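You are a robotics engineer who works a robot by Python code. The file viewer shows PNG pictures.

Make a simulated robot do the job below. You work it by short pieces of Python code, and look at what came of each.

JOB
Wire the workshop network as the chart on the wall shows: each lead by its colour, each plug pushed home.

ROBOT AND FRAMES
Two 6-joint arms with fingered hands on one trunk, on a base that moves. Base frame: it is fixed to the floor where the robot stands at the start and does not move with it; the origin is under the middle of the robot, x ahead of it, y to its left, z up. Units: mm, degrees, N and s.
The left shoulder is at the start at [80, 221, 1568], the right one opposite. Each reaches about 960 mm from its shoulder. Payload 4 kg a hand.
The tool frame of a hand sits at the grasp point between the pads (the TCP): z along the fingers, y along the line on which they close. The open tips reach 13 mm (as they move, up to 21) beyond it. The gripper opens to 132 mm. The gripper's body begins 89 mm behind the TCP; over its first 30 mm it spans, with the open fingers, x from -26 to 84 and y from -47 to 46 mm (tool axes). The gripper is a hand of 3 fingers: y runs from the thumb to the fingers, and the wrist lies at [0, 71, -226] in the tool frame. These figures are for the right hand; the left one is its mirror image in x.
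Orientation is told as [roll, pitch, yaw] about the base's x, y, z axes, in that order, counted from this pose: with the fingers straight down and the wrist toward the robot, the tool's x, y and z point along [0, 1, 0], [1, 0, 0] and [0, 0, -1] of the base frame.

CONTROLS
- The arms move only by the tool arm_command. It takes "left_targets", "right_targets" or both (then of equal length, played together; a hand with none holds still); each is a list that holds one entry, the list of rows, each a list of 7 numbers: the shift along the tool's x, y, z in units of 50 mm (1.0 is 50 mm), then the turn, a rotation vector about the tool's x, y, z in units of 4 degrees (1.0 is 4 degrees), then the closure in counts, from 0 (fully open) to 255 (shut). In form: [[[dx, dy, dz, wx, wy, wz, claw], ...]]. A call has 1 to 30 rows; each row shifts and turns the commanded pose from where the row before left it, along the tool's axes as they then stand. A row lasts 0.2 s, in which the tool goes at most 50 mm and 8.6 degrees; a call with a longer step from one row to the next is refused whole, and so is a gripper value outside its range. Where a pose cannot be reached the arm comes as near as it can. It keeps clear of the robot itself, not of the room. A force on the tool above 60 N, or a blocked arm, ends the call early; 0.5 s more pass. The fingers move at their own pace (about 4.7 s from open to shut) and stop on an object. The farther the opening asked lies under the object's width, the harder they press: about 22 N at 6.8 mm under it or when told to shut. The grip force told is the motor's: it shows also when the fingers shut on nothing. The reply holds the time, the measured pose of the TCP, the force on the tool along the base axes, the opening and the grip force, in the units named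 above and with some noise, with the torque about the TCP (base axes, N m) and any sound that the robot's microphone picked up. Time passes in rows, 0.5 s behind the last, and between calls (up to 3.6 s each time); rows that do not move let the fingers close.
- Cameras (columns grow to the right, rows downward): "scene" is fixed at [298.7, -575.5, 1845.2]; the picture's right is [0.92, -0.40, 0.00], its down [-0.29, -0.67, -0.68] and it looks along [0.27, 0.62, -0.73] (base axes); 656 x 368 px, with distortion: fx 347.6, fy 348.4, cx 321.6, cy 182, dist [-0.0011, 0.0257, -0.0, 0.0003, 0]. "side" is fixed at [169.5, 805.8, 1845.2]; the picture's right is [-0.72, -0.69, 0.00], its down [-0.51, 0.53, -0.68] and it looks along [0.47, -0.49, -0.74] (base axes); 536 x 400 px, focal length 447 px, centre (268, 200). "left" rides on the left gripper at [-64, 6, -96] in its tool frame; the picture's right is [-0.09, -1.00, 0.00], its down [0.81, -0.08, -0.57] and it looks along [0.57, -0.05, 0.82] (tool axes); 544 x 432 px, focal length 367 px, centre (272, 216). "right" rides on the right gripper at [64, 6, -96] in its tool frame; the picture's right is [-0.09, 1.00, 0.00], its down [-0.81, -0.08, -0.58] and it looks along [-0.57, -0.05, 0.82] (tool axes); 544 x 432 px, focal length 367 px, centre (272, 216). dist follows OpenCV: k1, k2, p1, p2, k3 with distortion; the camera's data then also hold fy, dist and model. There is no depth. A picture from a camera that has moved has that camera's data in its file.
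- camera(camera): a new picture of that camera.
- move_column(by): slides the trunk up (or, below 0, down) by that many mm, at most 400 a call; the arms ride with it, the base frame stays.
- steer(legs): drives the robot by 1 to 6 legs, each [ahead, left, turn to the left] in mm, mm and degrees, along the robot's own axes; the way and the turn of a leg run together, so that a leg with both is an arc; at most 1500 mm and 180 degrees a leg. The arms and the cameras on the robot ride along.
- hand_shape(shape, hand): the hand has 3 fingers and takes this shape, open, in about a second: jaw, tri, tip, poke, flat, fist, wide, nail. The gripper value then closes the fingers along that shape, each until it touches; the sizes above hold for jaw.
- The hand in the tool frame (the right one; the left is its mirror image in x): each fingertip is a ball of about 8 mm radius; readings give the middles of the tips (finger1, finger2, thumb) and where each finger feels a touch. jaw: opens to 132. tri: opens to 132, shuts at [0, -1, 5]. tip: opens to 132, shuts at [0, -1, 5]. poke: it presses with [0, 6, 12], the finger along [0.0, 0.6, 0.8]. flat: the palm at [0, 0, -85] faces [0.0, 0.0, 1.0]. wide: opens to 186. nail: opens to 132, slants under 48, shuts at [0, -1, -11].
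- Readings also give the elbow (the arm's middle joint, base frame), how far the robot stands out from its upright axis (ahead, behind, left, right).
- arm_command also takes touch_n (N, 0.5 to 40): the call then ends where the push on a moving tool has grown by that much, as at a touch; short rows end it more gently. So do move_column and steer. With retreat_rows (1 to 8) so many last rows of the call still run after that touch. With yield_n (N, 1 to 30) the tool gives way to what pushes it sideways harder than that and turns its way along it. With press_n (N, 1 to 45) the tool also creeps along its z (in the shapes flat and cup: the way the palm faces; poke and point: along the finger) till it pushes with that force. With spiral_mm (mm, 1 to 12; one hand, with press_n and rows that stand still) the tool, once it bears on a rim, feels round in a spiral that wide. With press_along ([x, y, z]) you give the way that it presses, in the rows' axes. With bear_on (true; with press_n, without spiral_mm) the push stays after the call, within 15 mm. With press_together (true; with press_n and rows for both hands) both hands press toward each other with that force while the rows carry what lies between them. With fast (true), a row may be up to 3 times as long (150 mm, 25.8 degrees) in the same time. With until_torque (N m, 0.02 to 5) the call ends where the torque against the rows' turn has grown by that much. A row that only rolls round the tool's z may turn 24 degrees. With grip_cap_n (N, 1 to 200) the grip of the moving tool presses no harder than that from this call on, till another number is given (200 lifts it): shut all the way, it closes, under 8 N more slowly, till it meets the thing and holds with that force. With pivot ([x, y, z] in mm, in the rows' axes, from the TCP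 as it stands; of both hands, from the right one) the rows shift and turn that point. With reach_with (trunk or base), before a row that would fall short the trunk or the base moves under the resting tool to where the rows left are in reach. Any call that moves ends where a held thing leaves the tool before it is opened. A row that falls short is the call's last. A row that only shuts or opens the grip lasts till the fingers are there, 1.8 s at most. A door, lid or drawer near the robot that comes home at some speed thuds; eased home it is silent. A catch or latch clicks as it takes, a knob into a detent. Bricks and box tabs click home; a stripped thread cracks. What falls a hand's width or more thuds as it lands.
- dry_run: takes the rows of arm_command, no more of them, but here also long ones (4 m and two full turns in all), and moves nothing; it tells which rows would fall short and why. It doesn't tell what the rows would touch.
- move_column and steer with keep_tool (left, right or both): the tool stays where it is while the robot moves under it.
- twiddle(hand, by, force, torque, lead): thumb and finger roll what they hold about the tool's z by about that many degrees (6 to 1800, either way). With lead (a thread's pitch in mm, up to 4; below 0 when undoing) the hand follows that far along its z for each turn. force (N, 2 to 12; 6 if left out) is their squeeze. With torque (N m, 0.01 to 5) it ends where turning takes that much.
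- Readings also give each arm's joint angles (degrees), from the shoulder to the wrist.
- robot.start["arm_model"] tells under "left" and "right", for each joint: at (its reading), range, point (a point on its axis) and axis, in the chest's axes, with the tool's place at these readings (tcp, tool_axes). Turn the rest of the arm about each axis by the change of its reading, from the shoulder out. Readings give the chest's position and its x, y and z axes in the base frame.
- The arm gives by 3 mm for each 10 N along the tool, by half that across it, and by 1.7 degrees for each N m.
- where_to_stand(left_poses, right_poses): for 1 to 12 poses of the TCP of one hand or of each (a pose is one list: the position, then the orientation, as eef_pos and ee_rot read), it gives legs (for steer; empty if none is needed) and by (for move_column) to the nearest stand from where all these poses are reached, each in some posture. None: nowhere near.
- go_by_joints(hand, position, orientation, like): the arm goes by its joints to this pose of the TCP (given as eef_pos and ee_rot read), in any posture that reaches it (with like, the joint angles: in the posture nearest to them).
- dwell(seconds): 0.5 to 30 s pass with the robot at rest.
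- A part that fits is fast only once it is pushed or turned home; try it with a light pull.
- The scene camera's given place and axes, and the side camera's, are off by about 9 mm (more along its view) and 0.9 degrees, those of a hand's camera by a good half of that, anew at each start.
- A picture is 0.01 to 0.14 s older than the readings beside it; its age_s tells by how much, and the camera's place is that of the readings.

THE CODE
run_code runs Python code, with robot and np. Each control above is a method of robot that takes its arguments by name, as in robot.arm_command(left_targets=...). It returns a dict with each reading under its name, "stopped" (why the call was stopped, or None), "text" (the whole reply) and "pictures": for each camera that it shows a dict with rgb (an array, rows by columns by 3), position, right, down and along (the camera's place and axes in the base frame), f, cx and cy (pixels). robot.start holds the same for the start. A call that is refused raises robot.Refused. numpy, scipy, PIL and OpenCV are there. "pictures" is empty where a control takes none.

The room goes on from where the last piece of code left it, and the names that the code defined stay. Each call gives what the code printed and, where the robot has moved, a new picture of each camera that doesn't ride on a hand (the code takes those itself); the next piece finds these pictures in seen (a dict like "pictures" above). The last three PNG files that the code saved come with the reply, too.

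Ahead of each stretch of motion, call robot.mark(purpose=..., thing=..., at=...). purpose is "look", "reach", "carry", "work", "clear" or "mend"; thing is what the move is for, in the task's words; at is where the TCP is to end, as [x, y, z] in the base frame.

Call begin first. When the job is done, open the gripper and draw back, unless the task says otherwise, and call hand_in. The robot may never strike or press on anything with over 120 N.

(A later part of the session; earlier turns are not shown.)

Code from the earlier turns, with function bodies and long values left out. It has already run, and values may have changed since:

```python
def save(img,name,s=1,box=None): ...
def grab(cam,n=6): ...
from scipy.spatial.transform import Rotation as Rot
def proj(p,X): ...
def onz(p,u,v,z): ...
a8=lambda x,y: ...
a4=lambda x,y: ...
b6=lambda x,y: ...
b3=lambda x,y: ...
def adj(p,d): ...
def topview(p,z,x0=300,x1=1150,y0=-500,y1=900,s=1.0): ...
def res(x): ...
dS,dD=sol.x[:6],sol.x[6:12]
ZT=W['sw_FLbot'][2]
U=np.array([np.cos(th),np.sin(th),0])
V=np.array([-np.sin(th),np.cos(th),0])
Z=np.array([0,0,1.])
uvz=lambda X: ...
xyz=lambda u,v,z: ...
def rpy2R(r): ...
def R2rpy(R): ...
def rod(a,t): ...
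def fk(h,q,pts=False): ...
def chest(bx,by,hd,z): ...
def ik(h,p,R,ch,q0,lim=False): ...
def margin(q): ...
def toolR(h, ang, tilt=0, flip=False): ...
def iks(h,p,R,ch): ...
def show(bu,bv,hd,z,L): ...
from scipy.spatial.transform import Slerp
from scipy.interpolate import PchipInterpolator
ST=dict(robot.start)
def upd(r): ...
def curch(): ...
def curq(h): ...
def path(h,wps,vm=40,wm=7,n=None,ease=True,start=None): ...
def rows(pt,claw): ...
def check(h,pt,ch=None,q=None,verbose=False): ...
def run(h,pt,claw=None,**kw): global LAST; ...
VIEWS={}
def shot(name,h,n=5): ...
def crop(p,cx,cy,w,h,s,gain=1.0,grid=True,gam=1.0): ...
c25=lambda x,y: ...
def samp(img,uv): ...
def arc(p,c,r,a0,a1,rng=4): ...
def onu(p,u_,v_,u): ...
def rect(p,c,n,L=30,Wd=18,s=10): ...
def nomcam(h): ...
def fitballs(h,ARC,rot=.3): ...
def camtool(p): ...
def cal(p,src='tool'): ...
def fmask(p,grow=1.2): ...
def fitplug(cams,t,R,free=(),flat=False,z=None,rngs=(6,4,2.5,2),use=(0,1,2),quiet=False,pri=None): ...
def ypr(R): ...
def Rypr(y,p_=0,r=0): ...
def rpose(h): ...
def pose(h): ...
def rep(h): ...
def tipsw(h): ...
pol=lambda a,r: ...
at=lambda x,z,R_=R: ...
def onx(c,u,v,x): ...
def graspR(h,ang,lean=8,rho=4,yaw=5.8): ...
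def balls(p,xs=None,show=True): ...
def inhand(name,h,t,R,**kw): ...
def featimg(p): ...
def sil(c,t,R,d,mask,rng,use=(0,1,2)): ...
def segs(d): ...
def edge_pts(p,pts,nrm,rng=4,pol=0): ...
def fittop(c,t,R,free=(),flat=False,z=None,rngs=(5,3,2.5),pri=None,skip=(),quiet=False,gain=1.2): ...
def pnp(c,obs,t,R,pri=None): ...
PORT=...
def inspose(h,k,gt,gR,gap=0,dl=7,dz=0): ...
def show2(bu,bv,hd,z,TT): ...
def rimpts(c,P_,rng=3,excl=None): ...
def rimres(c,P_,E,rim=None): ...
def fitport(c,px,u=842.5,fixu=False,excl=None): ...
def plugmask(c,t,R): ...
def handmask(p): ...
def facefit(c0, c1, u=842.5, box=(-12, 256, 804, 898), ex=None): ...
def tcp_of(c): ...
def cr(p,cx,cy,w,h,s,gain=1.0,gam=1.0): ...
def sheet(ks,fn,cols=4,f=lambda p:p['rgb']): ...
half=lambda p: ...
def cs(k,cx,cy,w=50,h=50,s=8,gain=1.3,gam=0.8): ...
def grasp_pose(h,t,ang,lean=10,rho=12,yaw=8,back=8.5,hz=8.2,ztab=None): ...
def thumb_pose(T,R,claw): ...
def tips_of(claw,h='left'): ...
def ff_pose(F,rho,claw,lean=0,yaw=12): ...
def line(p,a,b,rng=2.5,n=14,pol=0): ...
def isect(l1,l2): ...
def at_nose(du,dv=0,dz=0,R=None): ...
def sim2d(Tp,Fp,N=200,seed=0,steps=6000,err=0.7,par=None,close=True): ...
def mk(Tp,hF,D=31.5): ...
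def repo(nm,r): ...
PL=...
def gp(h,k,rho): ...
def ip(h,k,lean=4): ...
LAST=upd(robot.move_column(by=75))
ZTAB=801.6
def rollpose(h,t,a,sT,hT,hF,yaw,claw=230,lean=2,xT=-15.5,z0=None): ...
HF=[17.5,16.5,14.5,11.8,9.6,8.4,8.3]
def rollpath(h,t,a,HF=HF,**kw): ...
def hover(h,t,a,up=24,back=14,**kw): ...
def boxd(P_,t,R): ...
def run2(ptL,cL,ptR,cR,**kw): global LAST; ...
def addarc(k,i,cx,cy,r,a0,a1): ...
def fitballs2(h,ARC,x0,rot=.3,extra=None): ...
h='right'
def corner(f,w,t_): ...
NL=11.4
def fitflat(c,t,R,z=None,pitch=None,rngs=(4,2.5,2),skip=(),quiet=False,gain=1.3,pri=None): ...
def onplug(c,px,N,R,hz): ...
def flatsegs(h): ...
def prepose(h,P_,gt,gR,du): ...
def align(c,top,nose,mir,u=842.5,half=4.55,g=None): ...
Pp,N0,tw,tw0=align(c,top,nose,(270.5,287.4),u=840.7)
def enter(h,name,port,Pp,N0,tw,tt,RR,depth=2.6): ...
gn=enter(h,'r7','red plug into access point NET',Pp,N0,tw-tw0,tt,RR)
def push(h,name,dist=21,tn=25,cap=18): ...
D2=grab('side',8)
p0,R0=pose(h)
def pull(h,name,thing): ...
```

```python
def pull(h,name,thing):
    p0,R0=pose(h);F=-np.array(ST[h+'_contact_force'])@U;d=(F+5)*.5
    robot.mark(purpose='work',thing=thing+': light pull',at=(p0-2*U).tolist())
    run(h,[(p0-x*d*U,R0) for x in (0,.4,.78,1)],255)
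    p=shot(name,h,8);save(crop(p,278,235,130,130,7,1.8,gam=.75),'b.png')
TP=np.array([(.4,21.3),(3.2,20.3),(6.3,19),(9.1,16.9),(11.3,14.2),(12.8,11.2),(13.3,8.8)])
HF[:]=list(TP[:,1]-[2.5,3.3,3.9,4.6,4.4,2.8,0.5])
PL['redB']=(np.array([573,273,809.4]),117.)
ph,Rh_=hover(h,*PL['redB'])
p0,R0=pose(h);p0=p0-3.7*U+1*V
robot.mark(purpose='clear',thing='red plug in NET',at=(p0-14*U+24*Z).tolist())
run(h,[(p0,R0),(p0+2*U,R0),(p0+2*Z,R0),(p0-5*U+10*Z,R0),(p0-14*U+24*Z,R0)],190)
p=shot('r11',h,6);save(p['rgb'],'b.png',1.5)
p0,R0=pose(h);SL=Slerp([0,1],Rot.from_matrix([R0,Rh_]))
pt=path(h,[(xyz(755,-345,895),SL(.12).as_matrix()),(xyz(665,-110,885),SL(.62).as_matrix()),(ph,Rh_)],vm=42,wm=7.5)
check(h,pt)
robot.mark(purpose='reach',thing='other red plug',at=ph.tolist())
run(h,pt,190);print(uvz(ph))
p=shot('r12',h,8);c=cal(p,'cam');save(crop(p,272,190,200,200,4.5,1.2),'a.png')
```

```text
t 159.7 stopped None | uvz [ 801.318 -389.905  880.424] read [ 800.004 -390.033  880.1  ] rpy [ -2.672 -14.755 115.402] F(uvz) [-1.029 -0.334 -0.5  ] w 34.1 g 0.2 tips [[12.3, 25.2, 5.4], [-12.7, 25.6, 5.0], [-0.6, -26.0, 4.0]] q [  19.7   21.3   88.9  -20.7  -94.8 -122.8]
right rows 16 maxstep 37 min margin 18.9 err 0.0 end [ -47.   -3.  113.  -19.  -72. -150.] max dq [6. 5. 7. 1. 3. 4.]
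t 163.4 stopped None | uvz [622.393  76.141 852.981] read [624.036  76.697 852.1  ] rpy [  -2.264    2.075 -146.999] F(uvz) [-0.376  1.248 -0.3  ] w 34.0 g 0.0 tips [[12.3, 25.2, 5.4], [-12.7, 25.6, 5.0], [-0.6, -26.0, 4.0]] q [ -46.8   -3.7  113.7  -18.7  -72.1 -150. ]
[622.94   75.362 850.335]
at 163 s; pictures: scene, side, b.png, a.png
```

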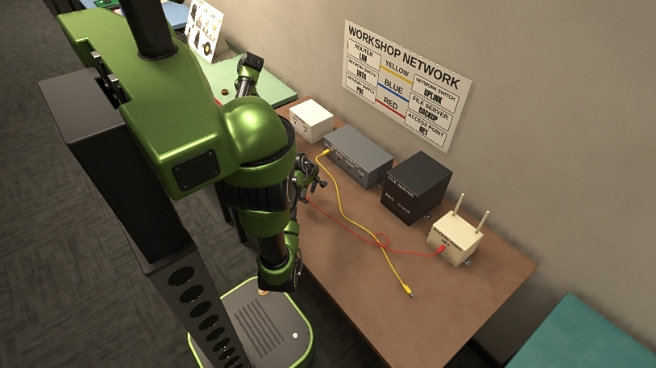

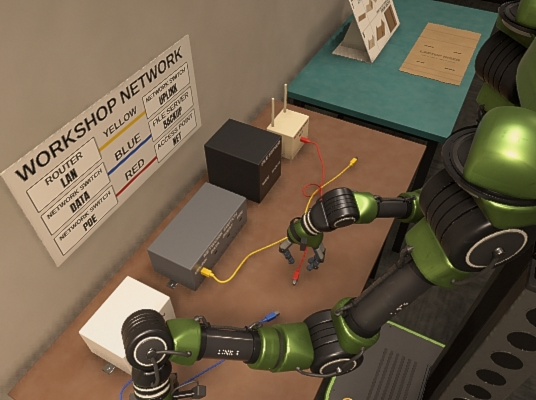

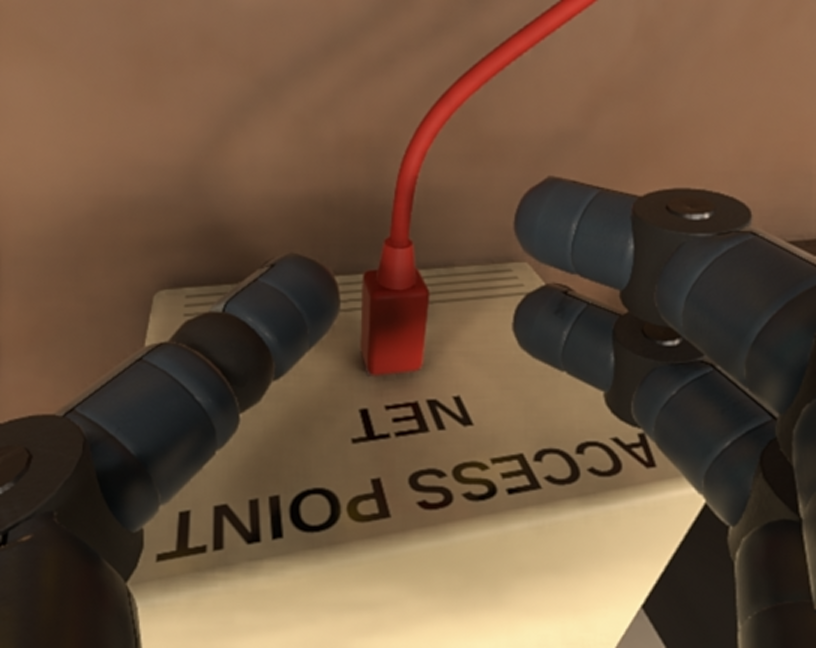

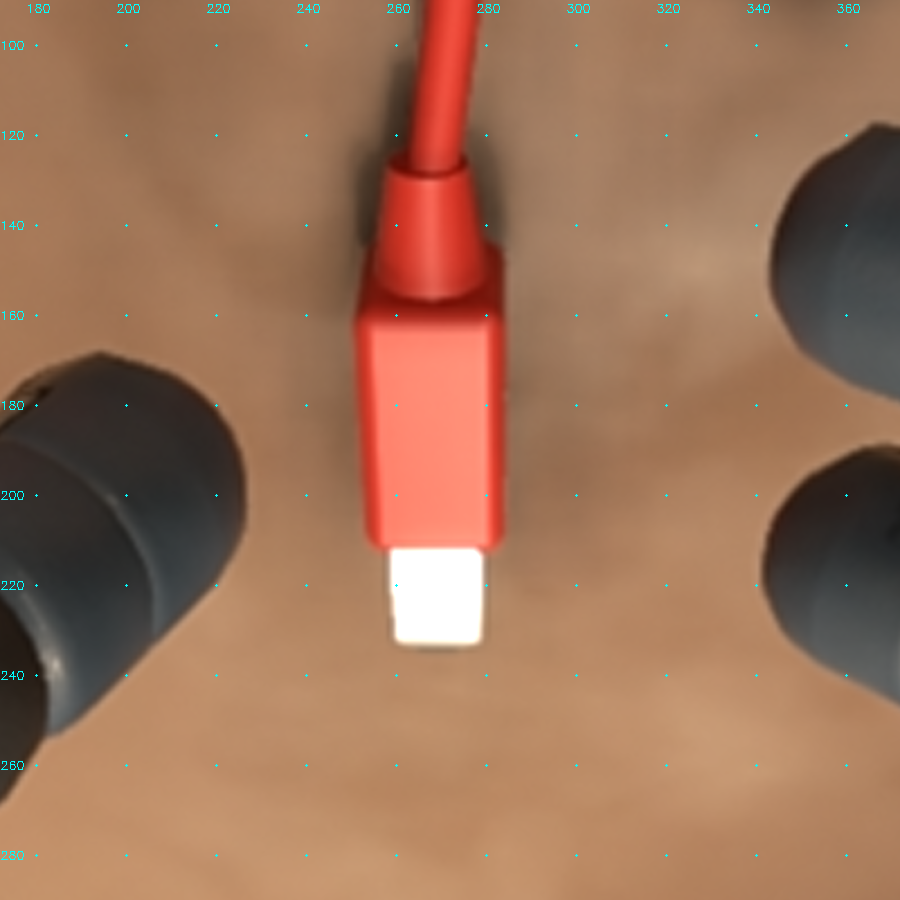

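```python
def fused(h,p,target=None):
    t,R=camtool(p);r=rpose(h)[0]
    t=(t+r)/2 if target is None else .4*t+.4*r+.2*target
    p['tool']=(t,R);return cal(p),(t,R)
c,st=fused(h,p,ph);print(uvz(st[0]))
c2,_=fused(h,dict(VIEWS['r2']),None)
fitplug([cal(VIEWS['r2'],'cam')],PL['redA'][0],Rypr(114,0,90),flat=True,rngs=(5,3,2))
t,a=PL['redB'];fitplug([c],t,Rypr(a+2,0,90),flat=True,rngs=(7,5,3,2))
tP,R1,d=fitplug([c],t,Rypr(a+2,0,90),flat=True,z=809.4,rngs=(7,5,3,2));aP=ypr(R1)[0];save(fitplug.im,'a.png')
```

```text
[623.16   76.207 852.1  ]
plug uvz [664.152 122.895 808.92 ] ypr [114.828  -0.     90.002] {} med res 0.29 px n 202 sd [0.119 0.25  0.353 0.02  0.02  0.083]
plug uvz [623.491 108.909 809.381] ypr [117.876  -0.002  90.   ] {} med res 0.35 px n 195 sd [0.123 0.303 0.424 0.02  0.02  0.096]
plug uvz [623.458 108.912 809.399] ypr [117.989  -0.004  90.006] {} med res 0.25 px n 217 sd [0.04  0.067 0.022 0.02  0.022 0.071]
at 163 s; pictures: a.png
```

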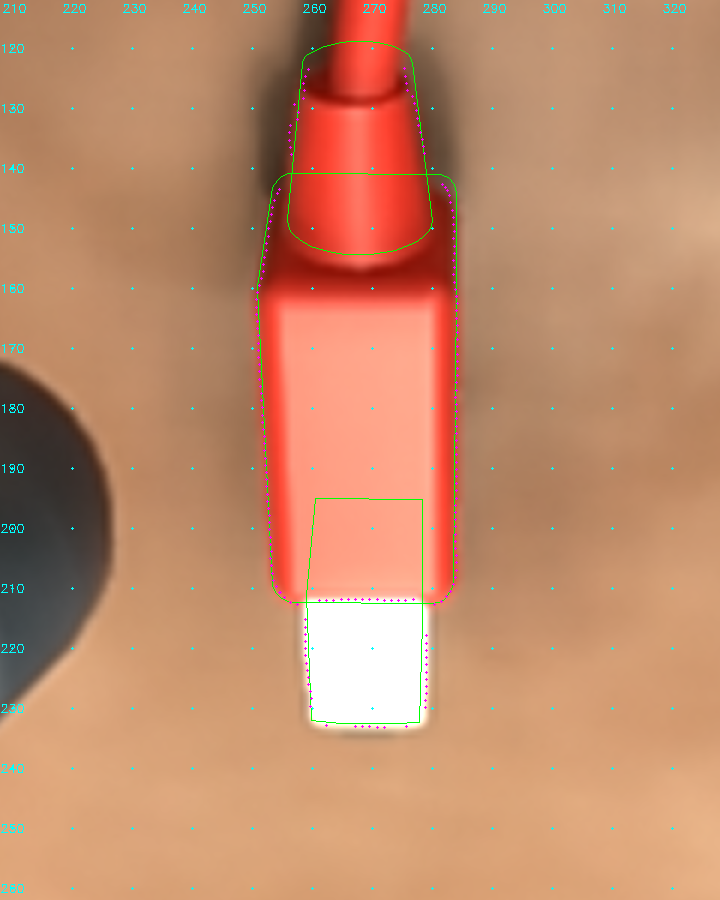

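```python
def rollpick(h,names,thing,tP,aP,st,**kw):
    RP_=rollpath(h,tP,aP,**kw);n=Rypr(aP)[:,0];sg=1 if h=='left' else -1;s_=sg*np.cross(Z,n)
    pt=path(h,[(RP_[0][0]+7*Z-1.0*n,RP_[0][1]),RP_[0]],n=6,start=st)
    Q=check(h,pt+RP_[1:])
    robot.mark(purpose='reach',thing=thing,at=RP_[0][0].tolist())
    run(h,pt,230)
    p=shot(names[0],h,8);c,(tt,RR)=fused(h,p)
    t1,R1,d=fitplug([c],tP,Rypr(aP,0,90),z=tP[2],flat=True,rngs=(5,3,2))
    T=tt+RR@tips_of(230,h)[2];ds=(T-t1)@(sg*np.cross(Z,R1[:,0]))-6.25;Fz=ST[h+'_contact_force'][2];tch=LAST.get(h+'_touch',[None]*3)[2]
    print('thumb s %.2f along %.1f height %.1f Fz %.1f'%(ds,(T-t1)@n,T[2]-ZTAB,Fz),tch)
    if tch is None or not(-1.6<ds<2) or Fz>6: save(fitplug.im,'a.png');return RP_
    dz=np.clip((Fz-2.2)*.4,-1,1);cs=np.clip(0.1-ds,-1.5,1.5)
    pt=[(p_+w*(cs*s_)+min(1,2*w)*dz*Z,R_) for (p_,R_),w in zip(RP_,(0,.3,.6,.9,1,1,1))]
    robot.mark(purpose='work',thing=thing+': roll it level and grip it',at=pt[-1][0].tolist())
    run(h,pt,230);print(tipsw(h)[:,2]-ZTAB)
    p=shot(names[1],h,8);save(crop(p,280,210,130,160,6,1.3),'a.png');return RP_
RP_=rollpick(h,('r13','r14'),'other red plug',tP,aP,st)
```

```text
right rows 12 maxstep 7 min margin 13.1 err 0.0 end [ -45.   -0.  104.  -11.  -68. -159.] max dq [1. 3. 2. 4. 4. 4.]
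t 165.1 stopped None | uvz [619.217  90.145 826.152] read [618.625  89.229 825.8  ] rpy [  -1.636    2.113 -146.075] F(uvz) [0.316 0.015 0.6  ] w 12.5 g 0.0 tips [[11.5, 13.1, 5.6], [-12.6, 13.9, 4.7], [0.0, -15.2, 4.0]] q [ -49.    -3.3  109.   -20.4  -68.5 -147.6]
    right_touch [None, None, [0.0, -11.1, 11.0]]
plug uvz [623.441 110.093 809.396] ypr [117.49   -0.002  89.994] {} med res 0.80 px n 139 sd [0.053 0.076 0.022 0.021 0.021 0.106]
thumb s 0.71 along -17.3 height 21.0 Fz 0.6 [0.0, -11.1, 11.0]
t 167.2 stopped None | uvz [632.186  92.801 815.765] read [631.22   92.648 814.9  ] rpy [  -1.93    -1.86  -138.941] F(uvz) [ 0.773 -0.944  4.   ] w 14.7 g 0.1 tips [[11.0, 15.2, 5.0], [-12.6, 13.9, 4.7], [0.0, -16.0, 3.8]] q [ -45.2   -0.3  104.6  -11.6  -67.8 -158.6]
    right_touch [None, None, [5.0, -16.7, 14.1]]
[ 9.294 10.346  9.85 ]
at 167 s; pictures: scene, side, a.png
```

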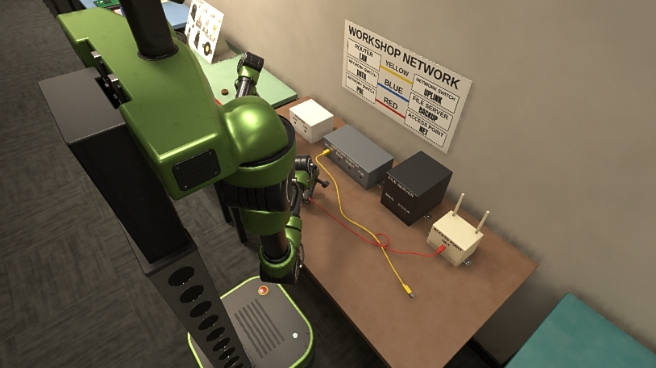

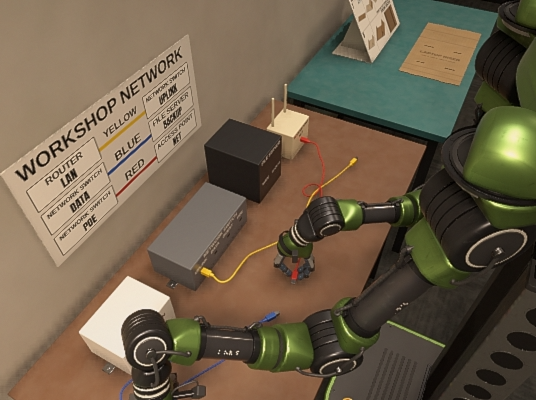

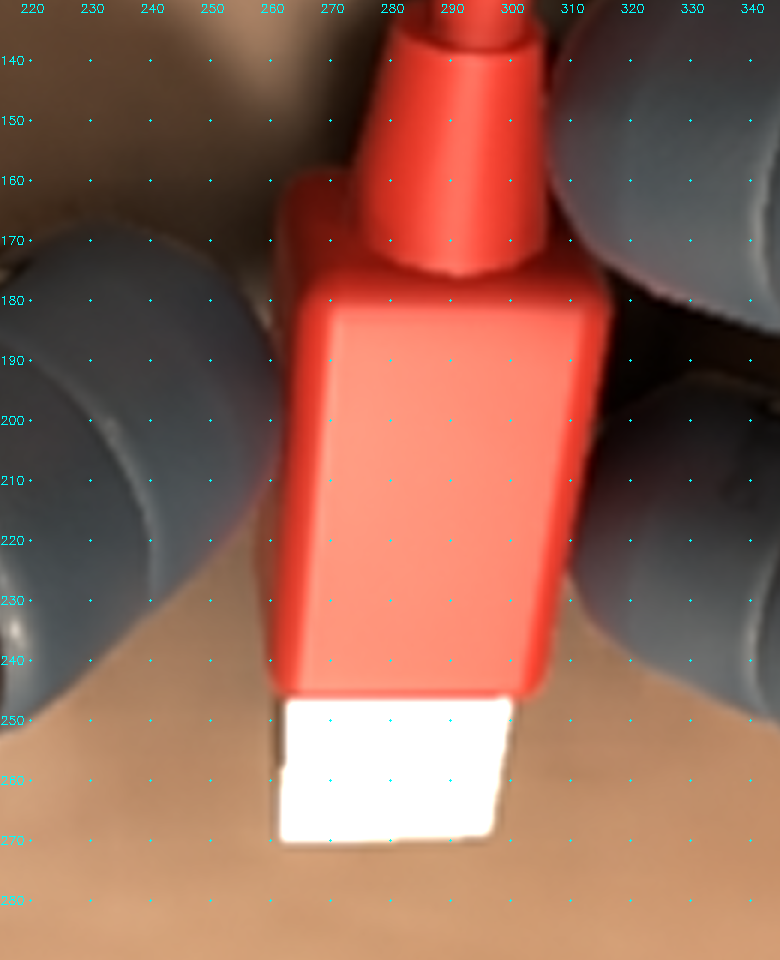

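```python
p=VIEWS['r14'];c,(tt,RR)=fused(h,p)
t1=onz(c,281.5,246,807.7+5.85);t1[2]=807.7
t1,R1=fitflat(c,t1,Rypr(aP),z=807.7,pitch=0,rngs=(5,3,2));W=(tt+tips_of(230,h)@RR.T-t1)@R1;print(W)
bk=np.clip(W[1,0]+10.5,0,3);print('back',bk)
n=Rypr(aP)[:,0]
run(h,[(tt,RR),(tt+1.4*Z-bk*.8*n,RR),(tt+1.8*Z-bk*n,RR),(tt+1.8*Z-bk*n,RR)],[230,255,255],grip_cap_n=16)
p=shot('r15',h,8);c,(tt,RR)=fused(h,p)
t1,R1=fitflat(c,t1,R1,z=807.8,pitch=0,rngs=(6,4,3,2));fitflat(c,t1,R1);save(fitflat.im,'a.png')
gt,gR=RR.T@(t1-tt),RR.T@R1;print(gt,gR,(tipsw(h)-t1)@R1)
```

```text
plug uvz [626.043 111.967 807.858] ypr [121.606  -1.145  -1.667] res 0.27 sd [0.129 0.149 0.192 0.646 0.868 0.156]
[[-34.067  12.229   3.584]
 [-10.391  16.13    4.033]
 [-17.343 -15.363   2.878]]
back 0.10908606427135936
t 168.3 stopped None | uvz [631.276  90.844 815.713] read [631.196  91.824 815.1  ] rpy [  -1.807   -2.022 -139.078] F(uvz) [0.274 0.235 2.   ] w 9.3 g 16.1 tips [[11.5, 11.9, 5.2], [-11.7, 12.7, 5.0], [0.1, -12.4, 3.6]] q [ -45.1   -0.3  104.8  -11.5  -68.  -158.6]
    right_touch [[11.2, 6.9, 6.6], [-11.0, 7.0, 4.9], [-0.3, -5.7, 4.6]]
plug uvz [624.799 110.879 808.013] ypr [122.434  -2.53   -3.004] res 0.32 sd [0.133 0.153 0.198 0.691 0.827 0.166]
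plug uvz [624.957 110.634 808.322] ypr [122.269  -2.85   -3.898] res 0.26 sd [0.316 0.365 0.502 0.596 0.806 0.166]
[-20.181  -2.837   7.936] [[-0.989 -0.147  0.005]
 [-0.146  0.985  0.093]
 [-0.018  0.092 -0.996]] [[-33.96    9.89    4.588]
 [-11.125  14.065   4.757]
 [-19.114 -12.517   3.858]]
at 171 s; pictures: scene, side, a.png
```

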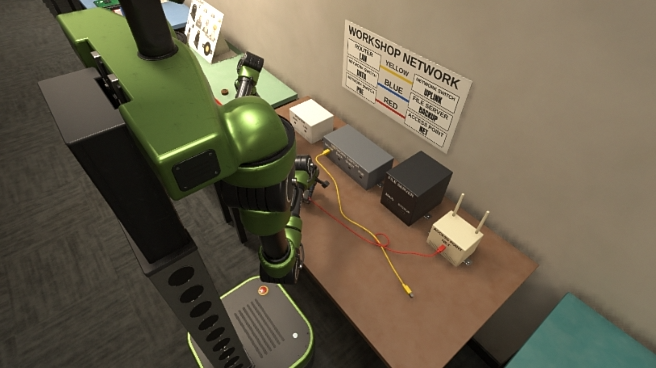

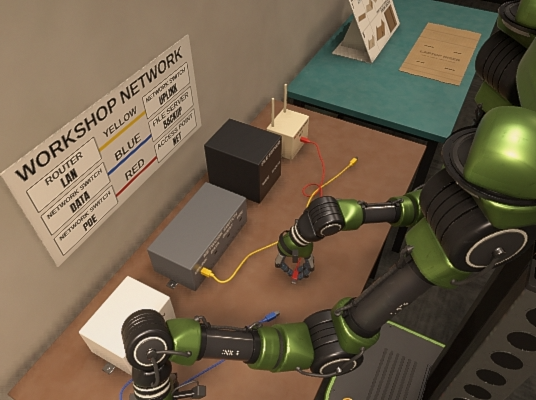

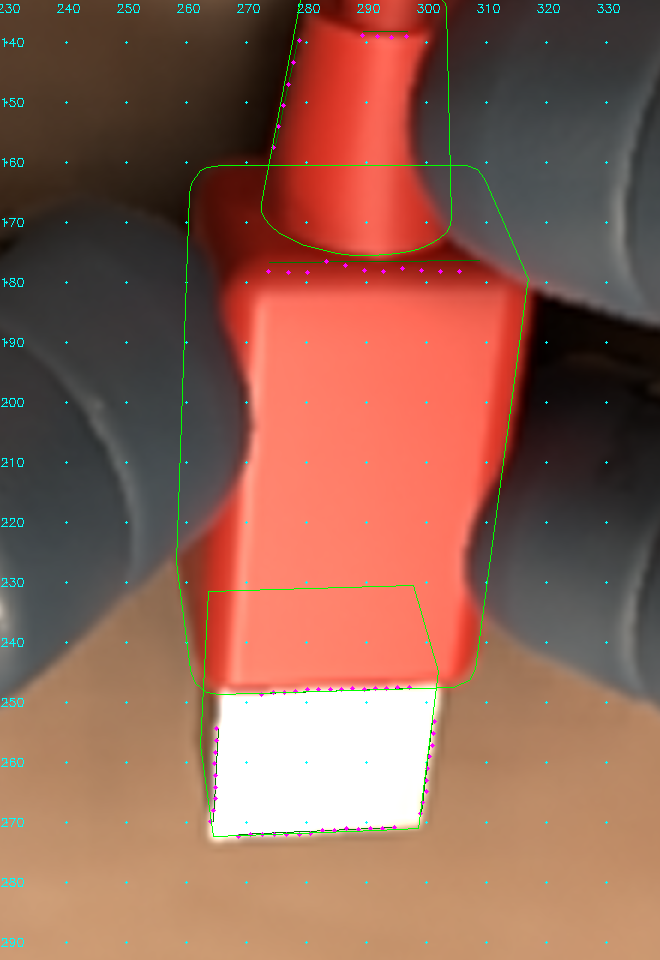

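```python
y_,p_,r_=ypr(R1);gR=RR.T@Rypr(y_-.8,-1,r_)
p1,R1_=prepose(h,PORT['POE'],gt,gR,-7.5)
p0,R0=tt-.7*Z,RR;SL=Slerp([0,1],Rot.from_matrix([R0,R1_]))
pt=path(h,[(p0+32*Z+14*U-2*V,SL(.16).as_matrix()),(xyz(715,58,868),SL(.62).as_matrix()),(p1-26*U+4*V+4*Z,SL(.95).as_matrix()),(p1,R1_)],vm=30,wm=7.5,start=(p0,R0))
Q=check(h,pt)
robot.mark(purpose='carry',thing='red plug to switch POE',at=p1.tolist())
run(h,pt,255)
p=shot('r16',h,8);c,(tt,RR)=fused(h,p,p1)
t1,R1=fitflat(c,tt+RR@gt,RR@gR);print(RR.T@(t1-tt),RR.T@R1)
save(p['rgb'],'a.png',1.5);save(crop(p,278,275,80,64,13,2.0,gam=.7),'b.png')
```

```text
right rows 17 maxstep 18 min margin 4.5 err 0.0 end [ -30.   29.   73.  -35. -110.  -78.] max dq [2. 3. 5. 4. 4. 6.]
t 175.1 stopped None | uvz [802.947  19.275 859.62 ] read [803.437  20.556 857.8  ] rpy [ -1.475  -5.109 114.86 ] F(uvz) [-0.069  0.123 -0.4  ] w 9.3 g 16.3 tips [[11.5, 11.9, 5.2], [-11.7, 12.7, 5.0], [0.1, -12.4, 3.6]] q [ -30.3   28.    73.9  -35.3 -110.5  -78.5]
    right_touch [[11.1, 7.2, 6.0], [-11.4, 7.0, 5.2], [-1.2, -6.3, 3.6]]
plug uvz [823.545  21.154 851.003] ypr [15.749 -3.348 -2.988] res 0.18 sd [0.434 0.243 0.516 0.837 0.428 0.147]
[-20.076  -2.851   7.679] [[-0.987 -0.157  0.024]
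 [-0.152  0.977  0.149]
 [-0.047  0.144 -0.989]]
at 175 s; pictures: scene, side, a.png, b.png
```

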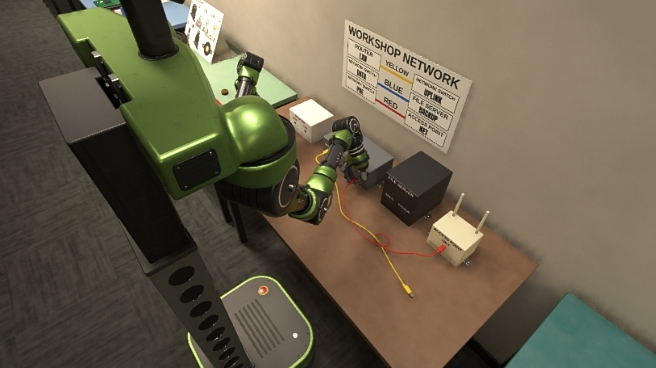

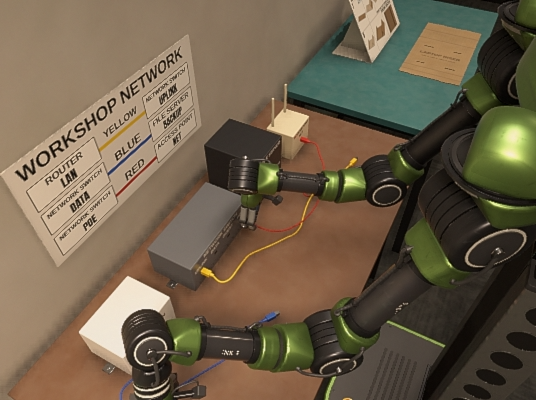

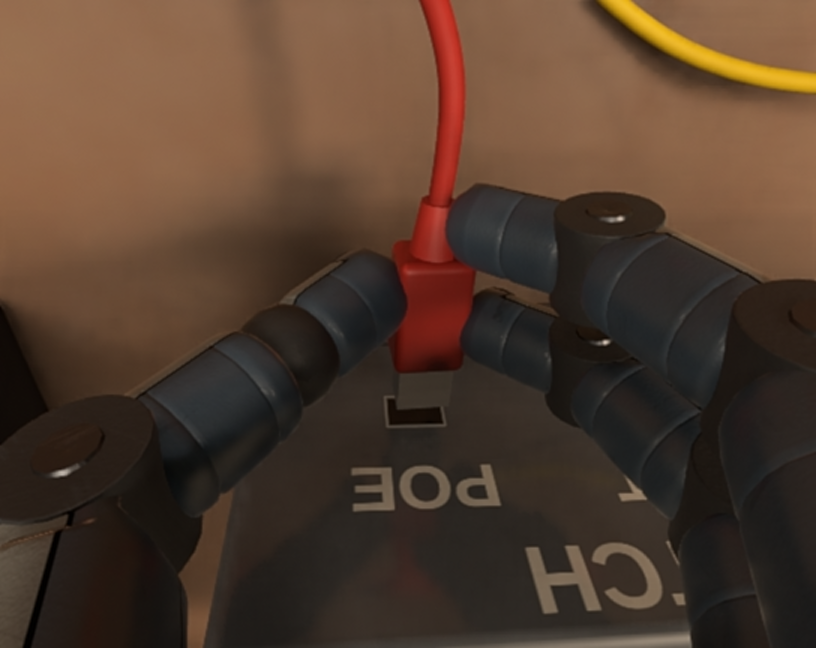

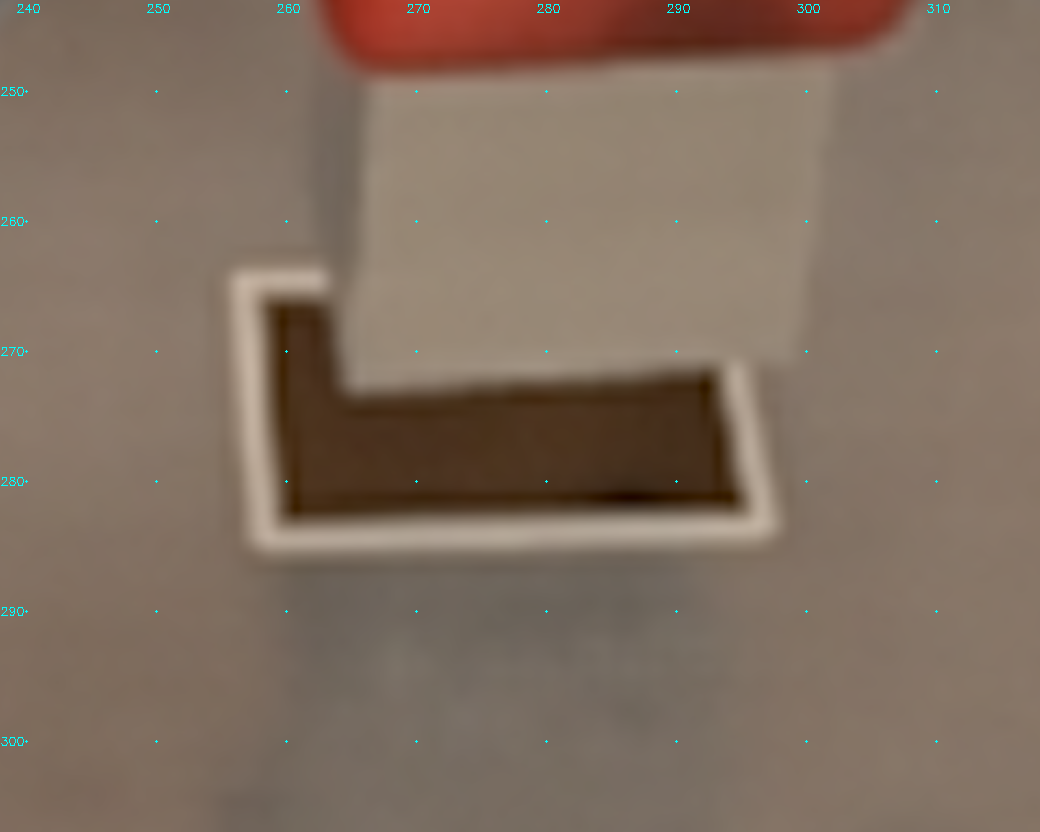

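```python
for x in (264,272,280,287): print(x,np.round((p['f32'][274:286,x-3:x+4,0]).mean(1)))
Pf=fitport(c,(276,273.7),excl=plugmask(c,t1,R1))
uP=uvz(Pf)[0]
top=[proj(c,Pf+k*6.5*V+4.55*Z) for k in(-1,1)];print(top)
lt=line(p,(262,282.8),(292,282.3),1.2);print('inner top edge',lt)
nf=line(p,(267,273.2),(291,271.5),2);nr_=line(p,(301.7,251),(299.3,268),2);nl_=line(p,(266,252),(265,266),2)
nose=[isect(nf,nl_),isect(nf,nr_)];print(nose)
Pp,N0,tw,tw0=align(c,top,nose,(280,282),u=uP)
A_,B2=[uvz(onu(c,*(lt[0]+k*15*lt[1]),uP)) for k in(-1,1)];print('rim tilt',np.degrees(np.arctan((B2[2]-A_[2])/(B2[1]-A_[1]))))
print(RR.T@(N0-tt),gt+NL*gR[:,0],uvz(tt+RR@(gt+NL*gR[:,0])),uvz(t1+NL*R1[:,0]))
```

```text
264 [21. 22. 22. 23. 23. 23. 22. 19. 25. 57. 78. 54.]
272 [20. 21. 22. 22. 22. 23. 22. 18. 33. 65. 75. 51.]
280 [23. 23. 23. 23. 23. 22. 21. 17. 37. 71. 71. 48.]
287 [21. 21. 21. 21. 20. 19. 16. 11. 40. 76. 67. 45.]
port [840.353  20.224 850.904] px [276.329 274.077]  [12, 0, 5, 12] res 0.05
[array([259.258, 283.837]), array([295.887, 282.844])]
inner top edge (array([277.005, 282.857]), array([ 1.   , -0.024]))
[array([264.032, 273.312]), array([299.287, 270.928])]
port [840.353  20.224 850.904] w 13.00 tilt 0.0 | g 6.54 nose w 12.17 twist -3.5 off [-6.541  0.829  1.673]
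rim tilt 0.2555672226502898
[-30.236  -4.438   6.218] [-31.433  -4.667   8.026] [835.05   21.182 850.787] [834.926  21.163 851.669]
at 175 s; pictures: none, as the robot has not moved
```

```python
top=[x-[0,.4] for x in top]
Pp,N0,tw,tw0=align(c,top,nose,(280,282.3),u=841.2)
gn=enter(h,'r17','red plug into switch POE',Pp,N0,tw-tw0,tt,RR)
```

```text
port [841.2    20.392 849.912] w 13.13 tilt -0.0 | g 6.64 nose w 12.27 twist -3.5 off [-6.643  0.807  1.918]
t 176.7 stopped None | uvz [811.848  19.116 857.817] read [811.241  20.233 854.9  ] rpy [ -1.82   -8.433 115.063] F(uvz) [-1.679  0.68  -0.5  ] w 9.3 g 16.1 tips [[11.5, 11.9, 5.2], [-11.7, 12.7, 5.0], [0.1, -12.4, 3.6]] q [ -28.5   28.    73.9  -32.  -108.6  -78.7]
    right_touch [[9.0, 7.6, 6.3], [-11.1, 8.0, 5.5], [-0.7, -6.1, 4.1]]
nose edge [1.993 0.293 1.318]
at 177 s; pictures: scene, side, b.png
```

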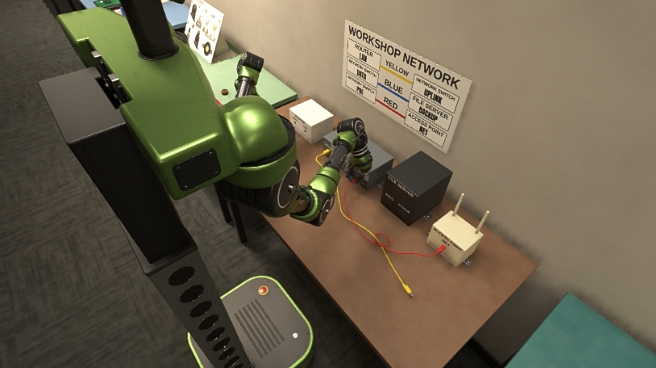

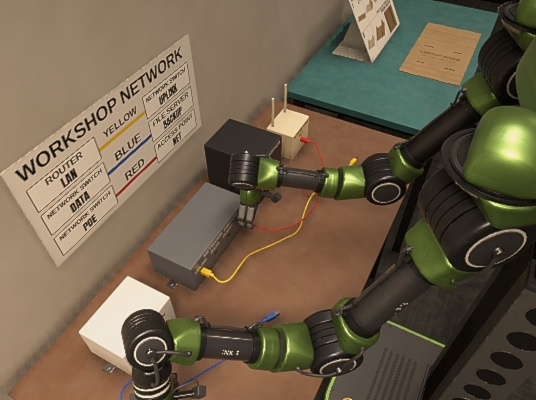

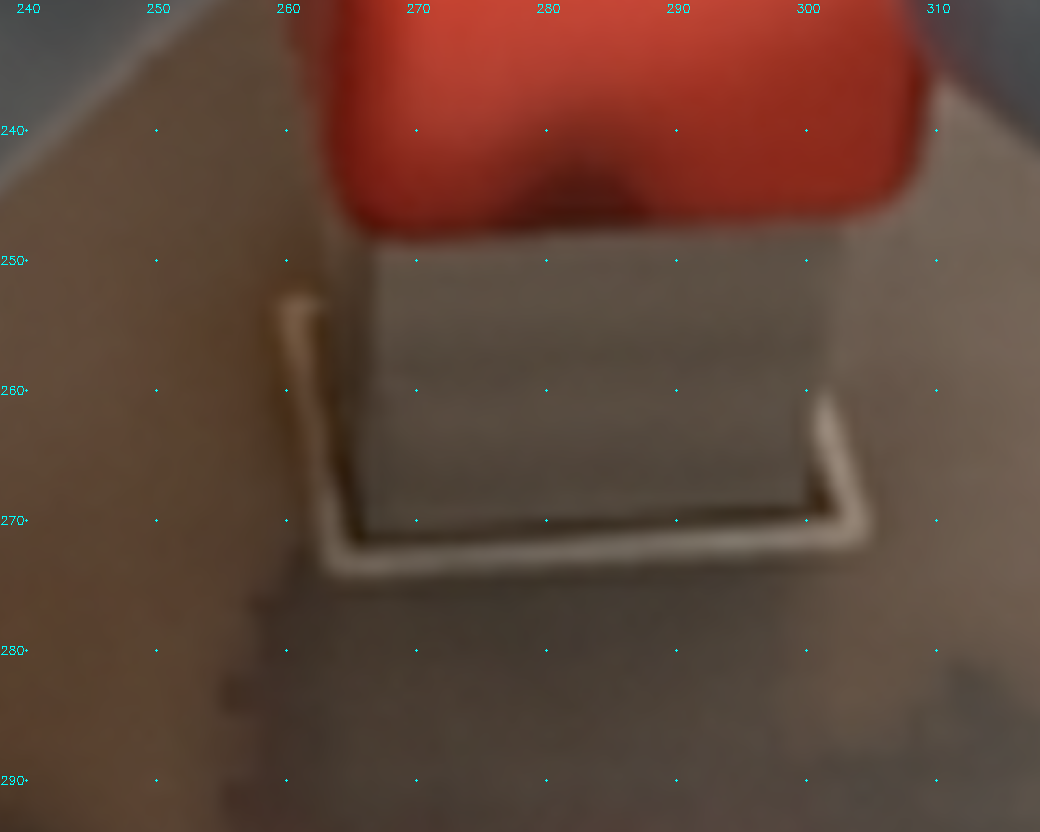

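```python
push(h,'r18')
if 'snap' in str(LAST.get('heard','')): pull(h,'r19','red plug in POE')
```

```text
t 179.0 stopped None | uvz [824.297  18.707 857.176] read [825.446  19.772 858.   ] rpy [ -0.924  -8.327 115.188] F(uvz) [-25.089  -1.673   5.   ] w 9.1 g 18.4 tips [[11.5, 13.3, 5.4], [-12.2, 12.7, 5.9], [0.0, -11.1, 2.6]] q [ -27.6   31.1   68.7  -31.5 -107.   -78.9]
    right_touch [[9.2, 9.5, 6.1], [-11.2, 8.2, 5.0], [-0.6, -6.2, 4.1]]
    heard snap
nose edge [14.332 -0.006  0.201]
t 179.9 stopped None | uvz [821.089  19.047 857.323] read [820.874  19.395 857.6  ] rpy [ -1.994  -8.471 114.947] F(uvz) [3.911 0.978 1.4  ] w 9.0 g 18.1 tips [[12.2, 12.1, 5.5], [-12.2, 12.7, 5.9], [-0.4, -12.3, 3.4]] q [ -28.1   29.3   72.1  -31.9 -107.7  -78.5]
    right_touch [[11.4, 7.4, 6.5], [-10.6, 7.6, 5.8], [-0.7, -6.3, 4.1]]
at 180 s; pictures: scene, side, b.png
```

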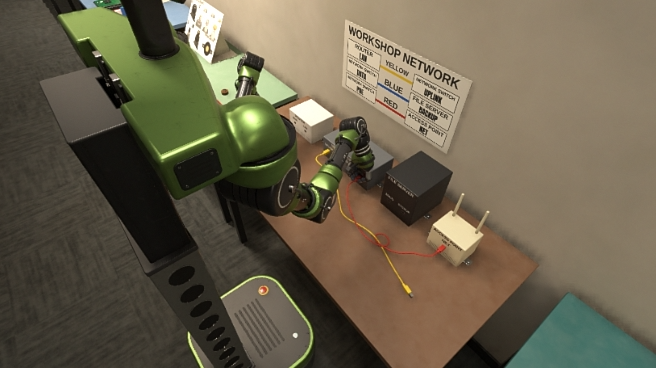

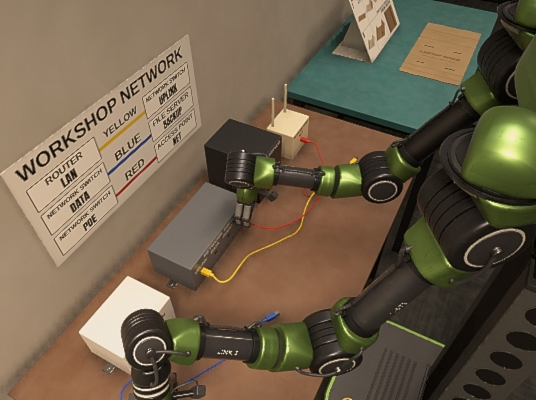

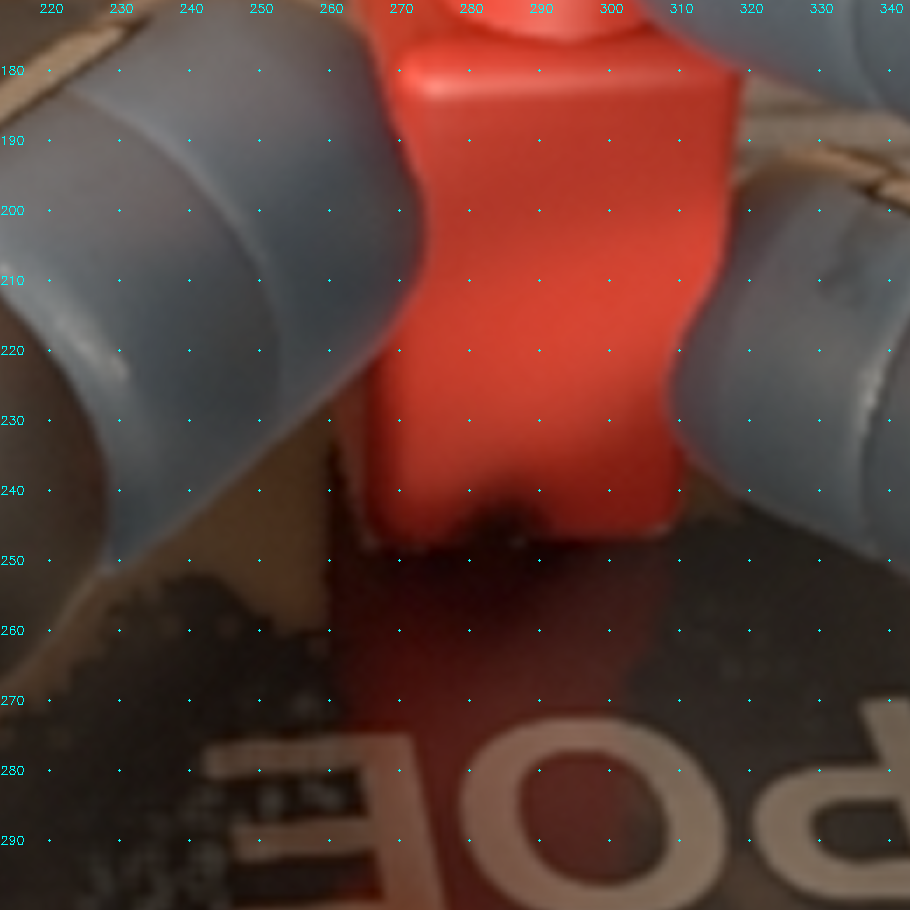

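```python
def jpath(h,wps,qend=None,start=None,vm=40,wm=7.6,n=None):
    """smooth in the joints through poses (or joint vectors)"""
    ch=curch();st=start or pose(h);q,_=ik(h,*st,ch,curq(h));Qs=[q]
    for i,w in enumerate(wps):
        if len(w)==6: q=np.array(w,float)
        else:
            q,e=ik(h,w[0],w[1],ch,np.array(w[2],float) if len(w)==3 else q);assert e<.5,(i,e,q)
        Qs.append(q)
    Qs=np.array(Qs)
    def F(q): a,b=fk(h,q);return ch[0]+ch[1]@a,Rot.from_matrix(ch[1]@b).as_matrix()
    def dist(A,B): return max(np.linalg.norm(A[0]-B[0])/vm,np.degrees(Rot.from_matrix(A[1].T@B[1]).magnitude())/wm,1e-4)
    s=np.r_[0,np.cumsum([dist(F(a),F(b)) for a,b in zip(Qs[:-1],Qs[1:])])];I=PchipInterpolator(s,Qs)
    ss=np.linspace(0,s[-1],200);PP=[F(q) for q in I(ss)];L_=np.r_[0,np.cumsum([dist(a,b) for a,b in zip(PP[:-1],PP[1:])])]
    n=n or int(np.ceil(L_[-1]))+2;w=np.ones(n);w[[0,-1]]=.35;w[[1,-2]]=.72
    pt=[F(q) for q in I(np.interp(np.r_[0,np.cumsum(w)]/w.sum()*L_[-1],L_,ss))]
    return pt
def showpt(h,pt):
    for p_,R_ in pt: print(np.round(uvz(p_)),np.round(R2rpy(R_)),'low',np.round((p_+np.array([[0,-54,-43],[0,52,-44],[0,-30,5],[0,30,5],[80 if h=='right' else -80,0,-90]])@R_.T)[:,2].min()-8-ZTAB))
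ph,Rh_=hover(h,*PL['blueA'])
p0,R0=pose(h);p0=p0-1.7*U
pc=(p0-14*U+24*Z,R0)
pt=jpath(h,[(ph,Rh_,[-49,37,51,37,-105,74])],start=pc)
Q=check(h,pt);showpt(h,pt)
ch=curch();print([np.round(uvz(ch[0]+ch[1]@x)) for x in fk('left',curq('left'),True)[2]])
print([np.round(uvz(ch[0]+ch[1]@x)) for x in fk('right',Q[-1],True)[2]])
check(h,[pt[-1]]+rollpath(h,*PL['blueA']),q=Q[-1]);
```

```text
right rows 21 maxstep 24 min margin 2.9 err 0.0 end [ -46.   36.   58.   41. -106.   80.] max dq [1. 0. 1. 4. 0. 9.]
[805.  19. 881.] [ -2.  -8. 115.] low 62.0
[807.  28. 880.] [ -3. -10. 113.] low 60.0
[810.  46. 877.] [ -5. -13. 109.] low 56.0
[813.  69. 875.] [ -6. -17. 104.] low 52.0
[815.  91. 873.] [ -7. -20.  98.] low 48.0
[816. 111. 871.] [ -7. -24.  92.] low 45.0
[816. 130. 870.] [ -6. -27.  84.] low 43.0
[814. 146. 869.] [ -4. -29.  77.] low 41.0
[811. 161. 868.] [ -1. -31.  69.] low 39.0
[807. 173. 866.] [  2. -31.  61.] low 37.0
[801. 185. 864.] [  4. -31.  52.] low 35.0
[793. 195. 861.] [  7. -29.  44.] low 33.0
[784. 204. 859.] [  9. -27.  36.] low 31.0
[773. 211. 856.] [ 11. -24.  29.] low 29.0
[760. 218. 853.] [ 11. -21.  22.] low 28.0
[746. 224. 850.] [ 11. -17.  16.] low 27.0
[730. 229. 848.] [ 10. -13.  11.] low 27.0
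[712. 234. 847.] [ 8. -9.  5.] low 28.0
[693. 239. 847.] [ 6. -5. -0.] low 29.0
[673. 243. 848.] [ 2. -2. -5.] low 32.0
[658. 246. 849.] [-0.  1. -9.] low 34.0
[650. 247. 850.] [ -2.   2. -11.] low 35.0
[array([ 312.,  234., 1475.]), array([ 312.,  234., 1371.]), array([ 447.,  338., 1035.]), array([ 537.,  408., 1055.]), array([ 698.,  532., 1168.]), array([ 680.,  563., 1108.])]
[array([ 312., -208., 1475.]), array([ 312., -208., 1372.]), array([ 486.,  -28., 1090.]), array([ 563.,   52., 1059.]), array([ 725.,  219., 1073.]), array([ 682.,  238., 1021.])]
right rows 7 maxstep 28 min margin 9.1 err 0.0 end [ -49.   34.   56.   36. -105.   74.] max dq [2. 3. 3. 4. 1. 2.]
at 180 s; pictures: none, as the robot has not moved
```

```python
def tpath(h,wps,start,vm=36,wm=7.9,mm=5,q0=None):
    """Cartesian way; the hand tilts (wrist toward the robot) only as far as the wrist's range needs"""
    ch=curch();N=60;pt=path(h,wps,vm=vm,wm=wm,n=N,ease=False,start=start);q=curq(h) if q0 is None else q0
    sh=ch[0]+ch[1]@fk(h,q,True)[2][0];need=[];AX=[]
    for p_,R_ in pt:
        d=p_-sh;d[2]=0;ax=np.cross(d/np.linalg.norm(d),Z);AX.append(ax);b=0
        while True:
            q,e=ik(h,p_,rod(ax,np.radians(b))@R_,ch,q)
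            if (q[4]>-115+mm and q[2]>22 and e<1) or b>50: break
            b+=1
        need.append(b)
    need=np.array(need,float);x=np.linspace(0,1,N+1);best=None
    for a in np.arange(1,6,.25):
        for b in np.arange(1,6,.25):
            w=x**a*(1-x)**b;k=(need[1:-1]/w[1:-1]).max()
            if best is None or (k*w).max()+(k*w).mean()<best.max()+best.mean(): best=k*w
    print('need',need[::4],'peak %.0f'%best.max())
    PP=[(p_,rod(ax,np.radians(b))@R_) for (p_,R_),ax,b in zip(pt,AX,best)]
    return path(h,PP[1:],vm=vm,wm=wm,start=PP[0])
SL=Slerp([0,1],Rot.from_matrix([R0,Rh_]))
pt=tpath(h,[(xyz(745,140,895),SL(.5).as_matrix()),(ph,Rh_)],pc)
Q=check(h,pt);showpt(h,pt)
```

```text
need [ 5. 14. 21. 27. 32. 35. 38. 39. 39. 39. 37. 33. 28. 20.  7.  0.] peak 93
right rows 34 maxstep 13 min margin 2.9 err 0.0 end [ -46.   36.   58.   41. -106.   80.] max dq [ 1.  4.  7. 11.  8.  8.]
[805.  19. 881.] [ -2.  -8. 115.] low 62.0
[805.  20. 882.] [ -5.  -9. 115.] low 62.0
[804.  23. 883.] [-10. -11. 114.] low 63.0
[802.  28. 884.] [-17. -13. 114.] low 63.0
[801.  32. 885.] [-24. -17. 113.] low 63.0
[799.  37. 886.] [-31. -20. 114.] low 62.0
[797.  42. 887.] [-37. -24. 114.] low 62.0
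[795.  47. 888.] [-44. -28. 115.] low 61.0
[793.  52. 890.] [-51. -33. 117.] low 61.0
[790.  58. 891.] [-58. -38. 120.] low 60.0
[787.  65. 892.] [-66. -43. 124.] low 56.0
[784.  72. 892.] [-73. -48. 128.] low 49.0
[780.  81. 893.] [-82. -54. 135.] low 44.0
[775.  90. 894.] [-91. -59. 143.] low 37.0
[769. 100. 894.] [-101.  -65.  153.] low 32.0
[763. 111. 895.] [-112.  -72.  164.] low 29.0
[756. 123. 895.] [-124.  -79.  178.] low 28.0
[750. 133. 895.] [-151.  -85. -154.] low 29.0
[743. 143. 895.] [ 92. -86. -36.] low 31.0
[737. 151. 894.] [ 66. -79. -10.] low 35.0
[731. 159. 893.] [ 57. -71.  -1.] low 40.0
[726. 167. 892.] [ 52. -64.   3.] low 45.0
[720. 174. 890.] [ 48. -57.   6.] low 51.0
[715. 180. 888.] [ 44. -49.   8.] low 53.0
[709. 187. 885.] [ 40. -42.   9.] low 53.0
[704. 193. 883.] [ 36. -35.  10.] low 52.0
[698. 199. 880.] [ 32. -29.  10.] low 52.0
[693. 205. 877.] [ 28. -23.   9.] low 52.0
[687. 211. 874.] [ 24. -17.   8.] low 51.0
[681. 217. 870.] [ 19. -11.   6.] low 50.0
[675. 224. 866.] [14. -7.  3.] low 48.0
[668. 230. 862.] [ 9. -3. -0.] low 46.0
[661. 237. 857.] [ 3.  0. -5.] low 43.0
[654. 243. 853.] [-1.  2. -8.] low 38.0
[650. 247. 850.] [ -2.   2. -11.] low 35.0
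at 180 s; pictures: none, as the robot has not moved
```

```python
def via(h,p_,R_,q,j6=-108):
    ch=curch();sh=ch[0]+ch[1]@fk(h,np.array(q,float),True)[2][0];d=p_-sh;d[2]=0;ax=np.cross(d/np.linalg.norm(d),Z);q=np.array(q,float)
    for b in range(0,60):
        q,e=ik(h,p_,rod(ax,np.radians(b))@R_,ch,q)
        if q[4]>j6 and e<.5: break
    print('tilt',b,np.round(q));return q
qm=via(h,xyz(728,150,878),SL(.52).as_matrix(),[-37,33,65,5,-110,0])
pt=jpath(h,[qm,(ph,Rh_,[-49,37,51,37,-105,74])],start=pc,wm=8.1)
Q=check(h,pt);showpt(h,pt)
```

```text
tilt 39 [ -39.   12.   98.    5. -108.    5.]
right rows 21 maxstep 20 min margin 2.9 err 0.0 end [ -46.   36.   58.   41. -106.   80.] max dq [1. 4. 6. 4. 1. 9.]
[805.  19. 881.] [ -2.  -8. 115.] low 62.0
[803.  26. 879.] [ -4. -10. 114.] low 60.0
[797.  39. 876.] [ -7. -13. 110.] low 55.0
[789.  57. 874.] [-10. -18. 106.] low 50.0
[780.  74. 873.] [-12. -23. 101.] low 47.0
[771.  89. 874.] [-13. -28.  95.] low 46.0
[763. 103. 875.] [-12. -33.  88.] low 45.0
[754. 116. 876.] [-10. -37.  81.] low 45.0
[746. 127. 877.] [ -6. -40.  71.] low 44.0
[738. 137. 878.] [ -1. -42.  61.] low 44.0
[731. 147. 878.] [  5. -42.  51.] low 45.0
[723. 156. 877.] [ 10. -40.  41.] low 44.0
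[716. 165. 874.] [ 15. -37.  31.] low 42.0
[709. 175. 868.] [ 17. -33.  24.] low 38.0
[702. 185. 860.] [ 18. -28.  17.] low 33.0
[695. 196. 853.] [ 17. -22.  12.] low 28.0
[687. 207. 847.] [ 15. -17.   7.] low 24.0
[679. 217. 842.] [ 12. -12.   3.] low 22.0
[670. 227. 841.] [ 8. -7. -2.] low 23.0
[661. 237. 843.] [ 4. -2. -6.] low 28.0
[654. 244. 847.] [-0.  1. -9.] low 32.0
[650. 247. 850.] [ -2.   2. -11.] low 35.0
at 180 s; pictures: none, as the robot has not moved
```

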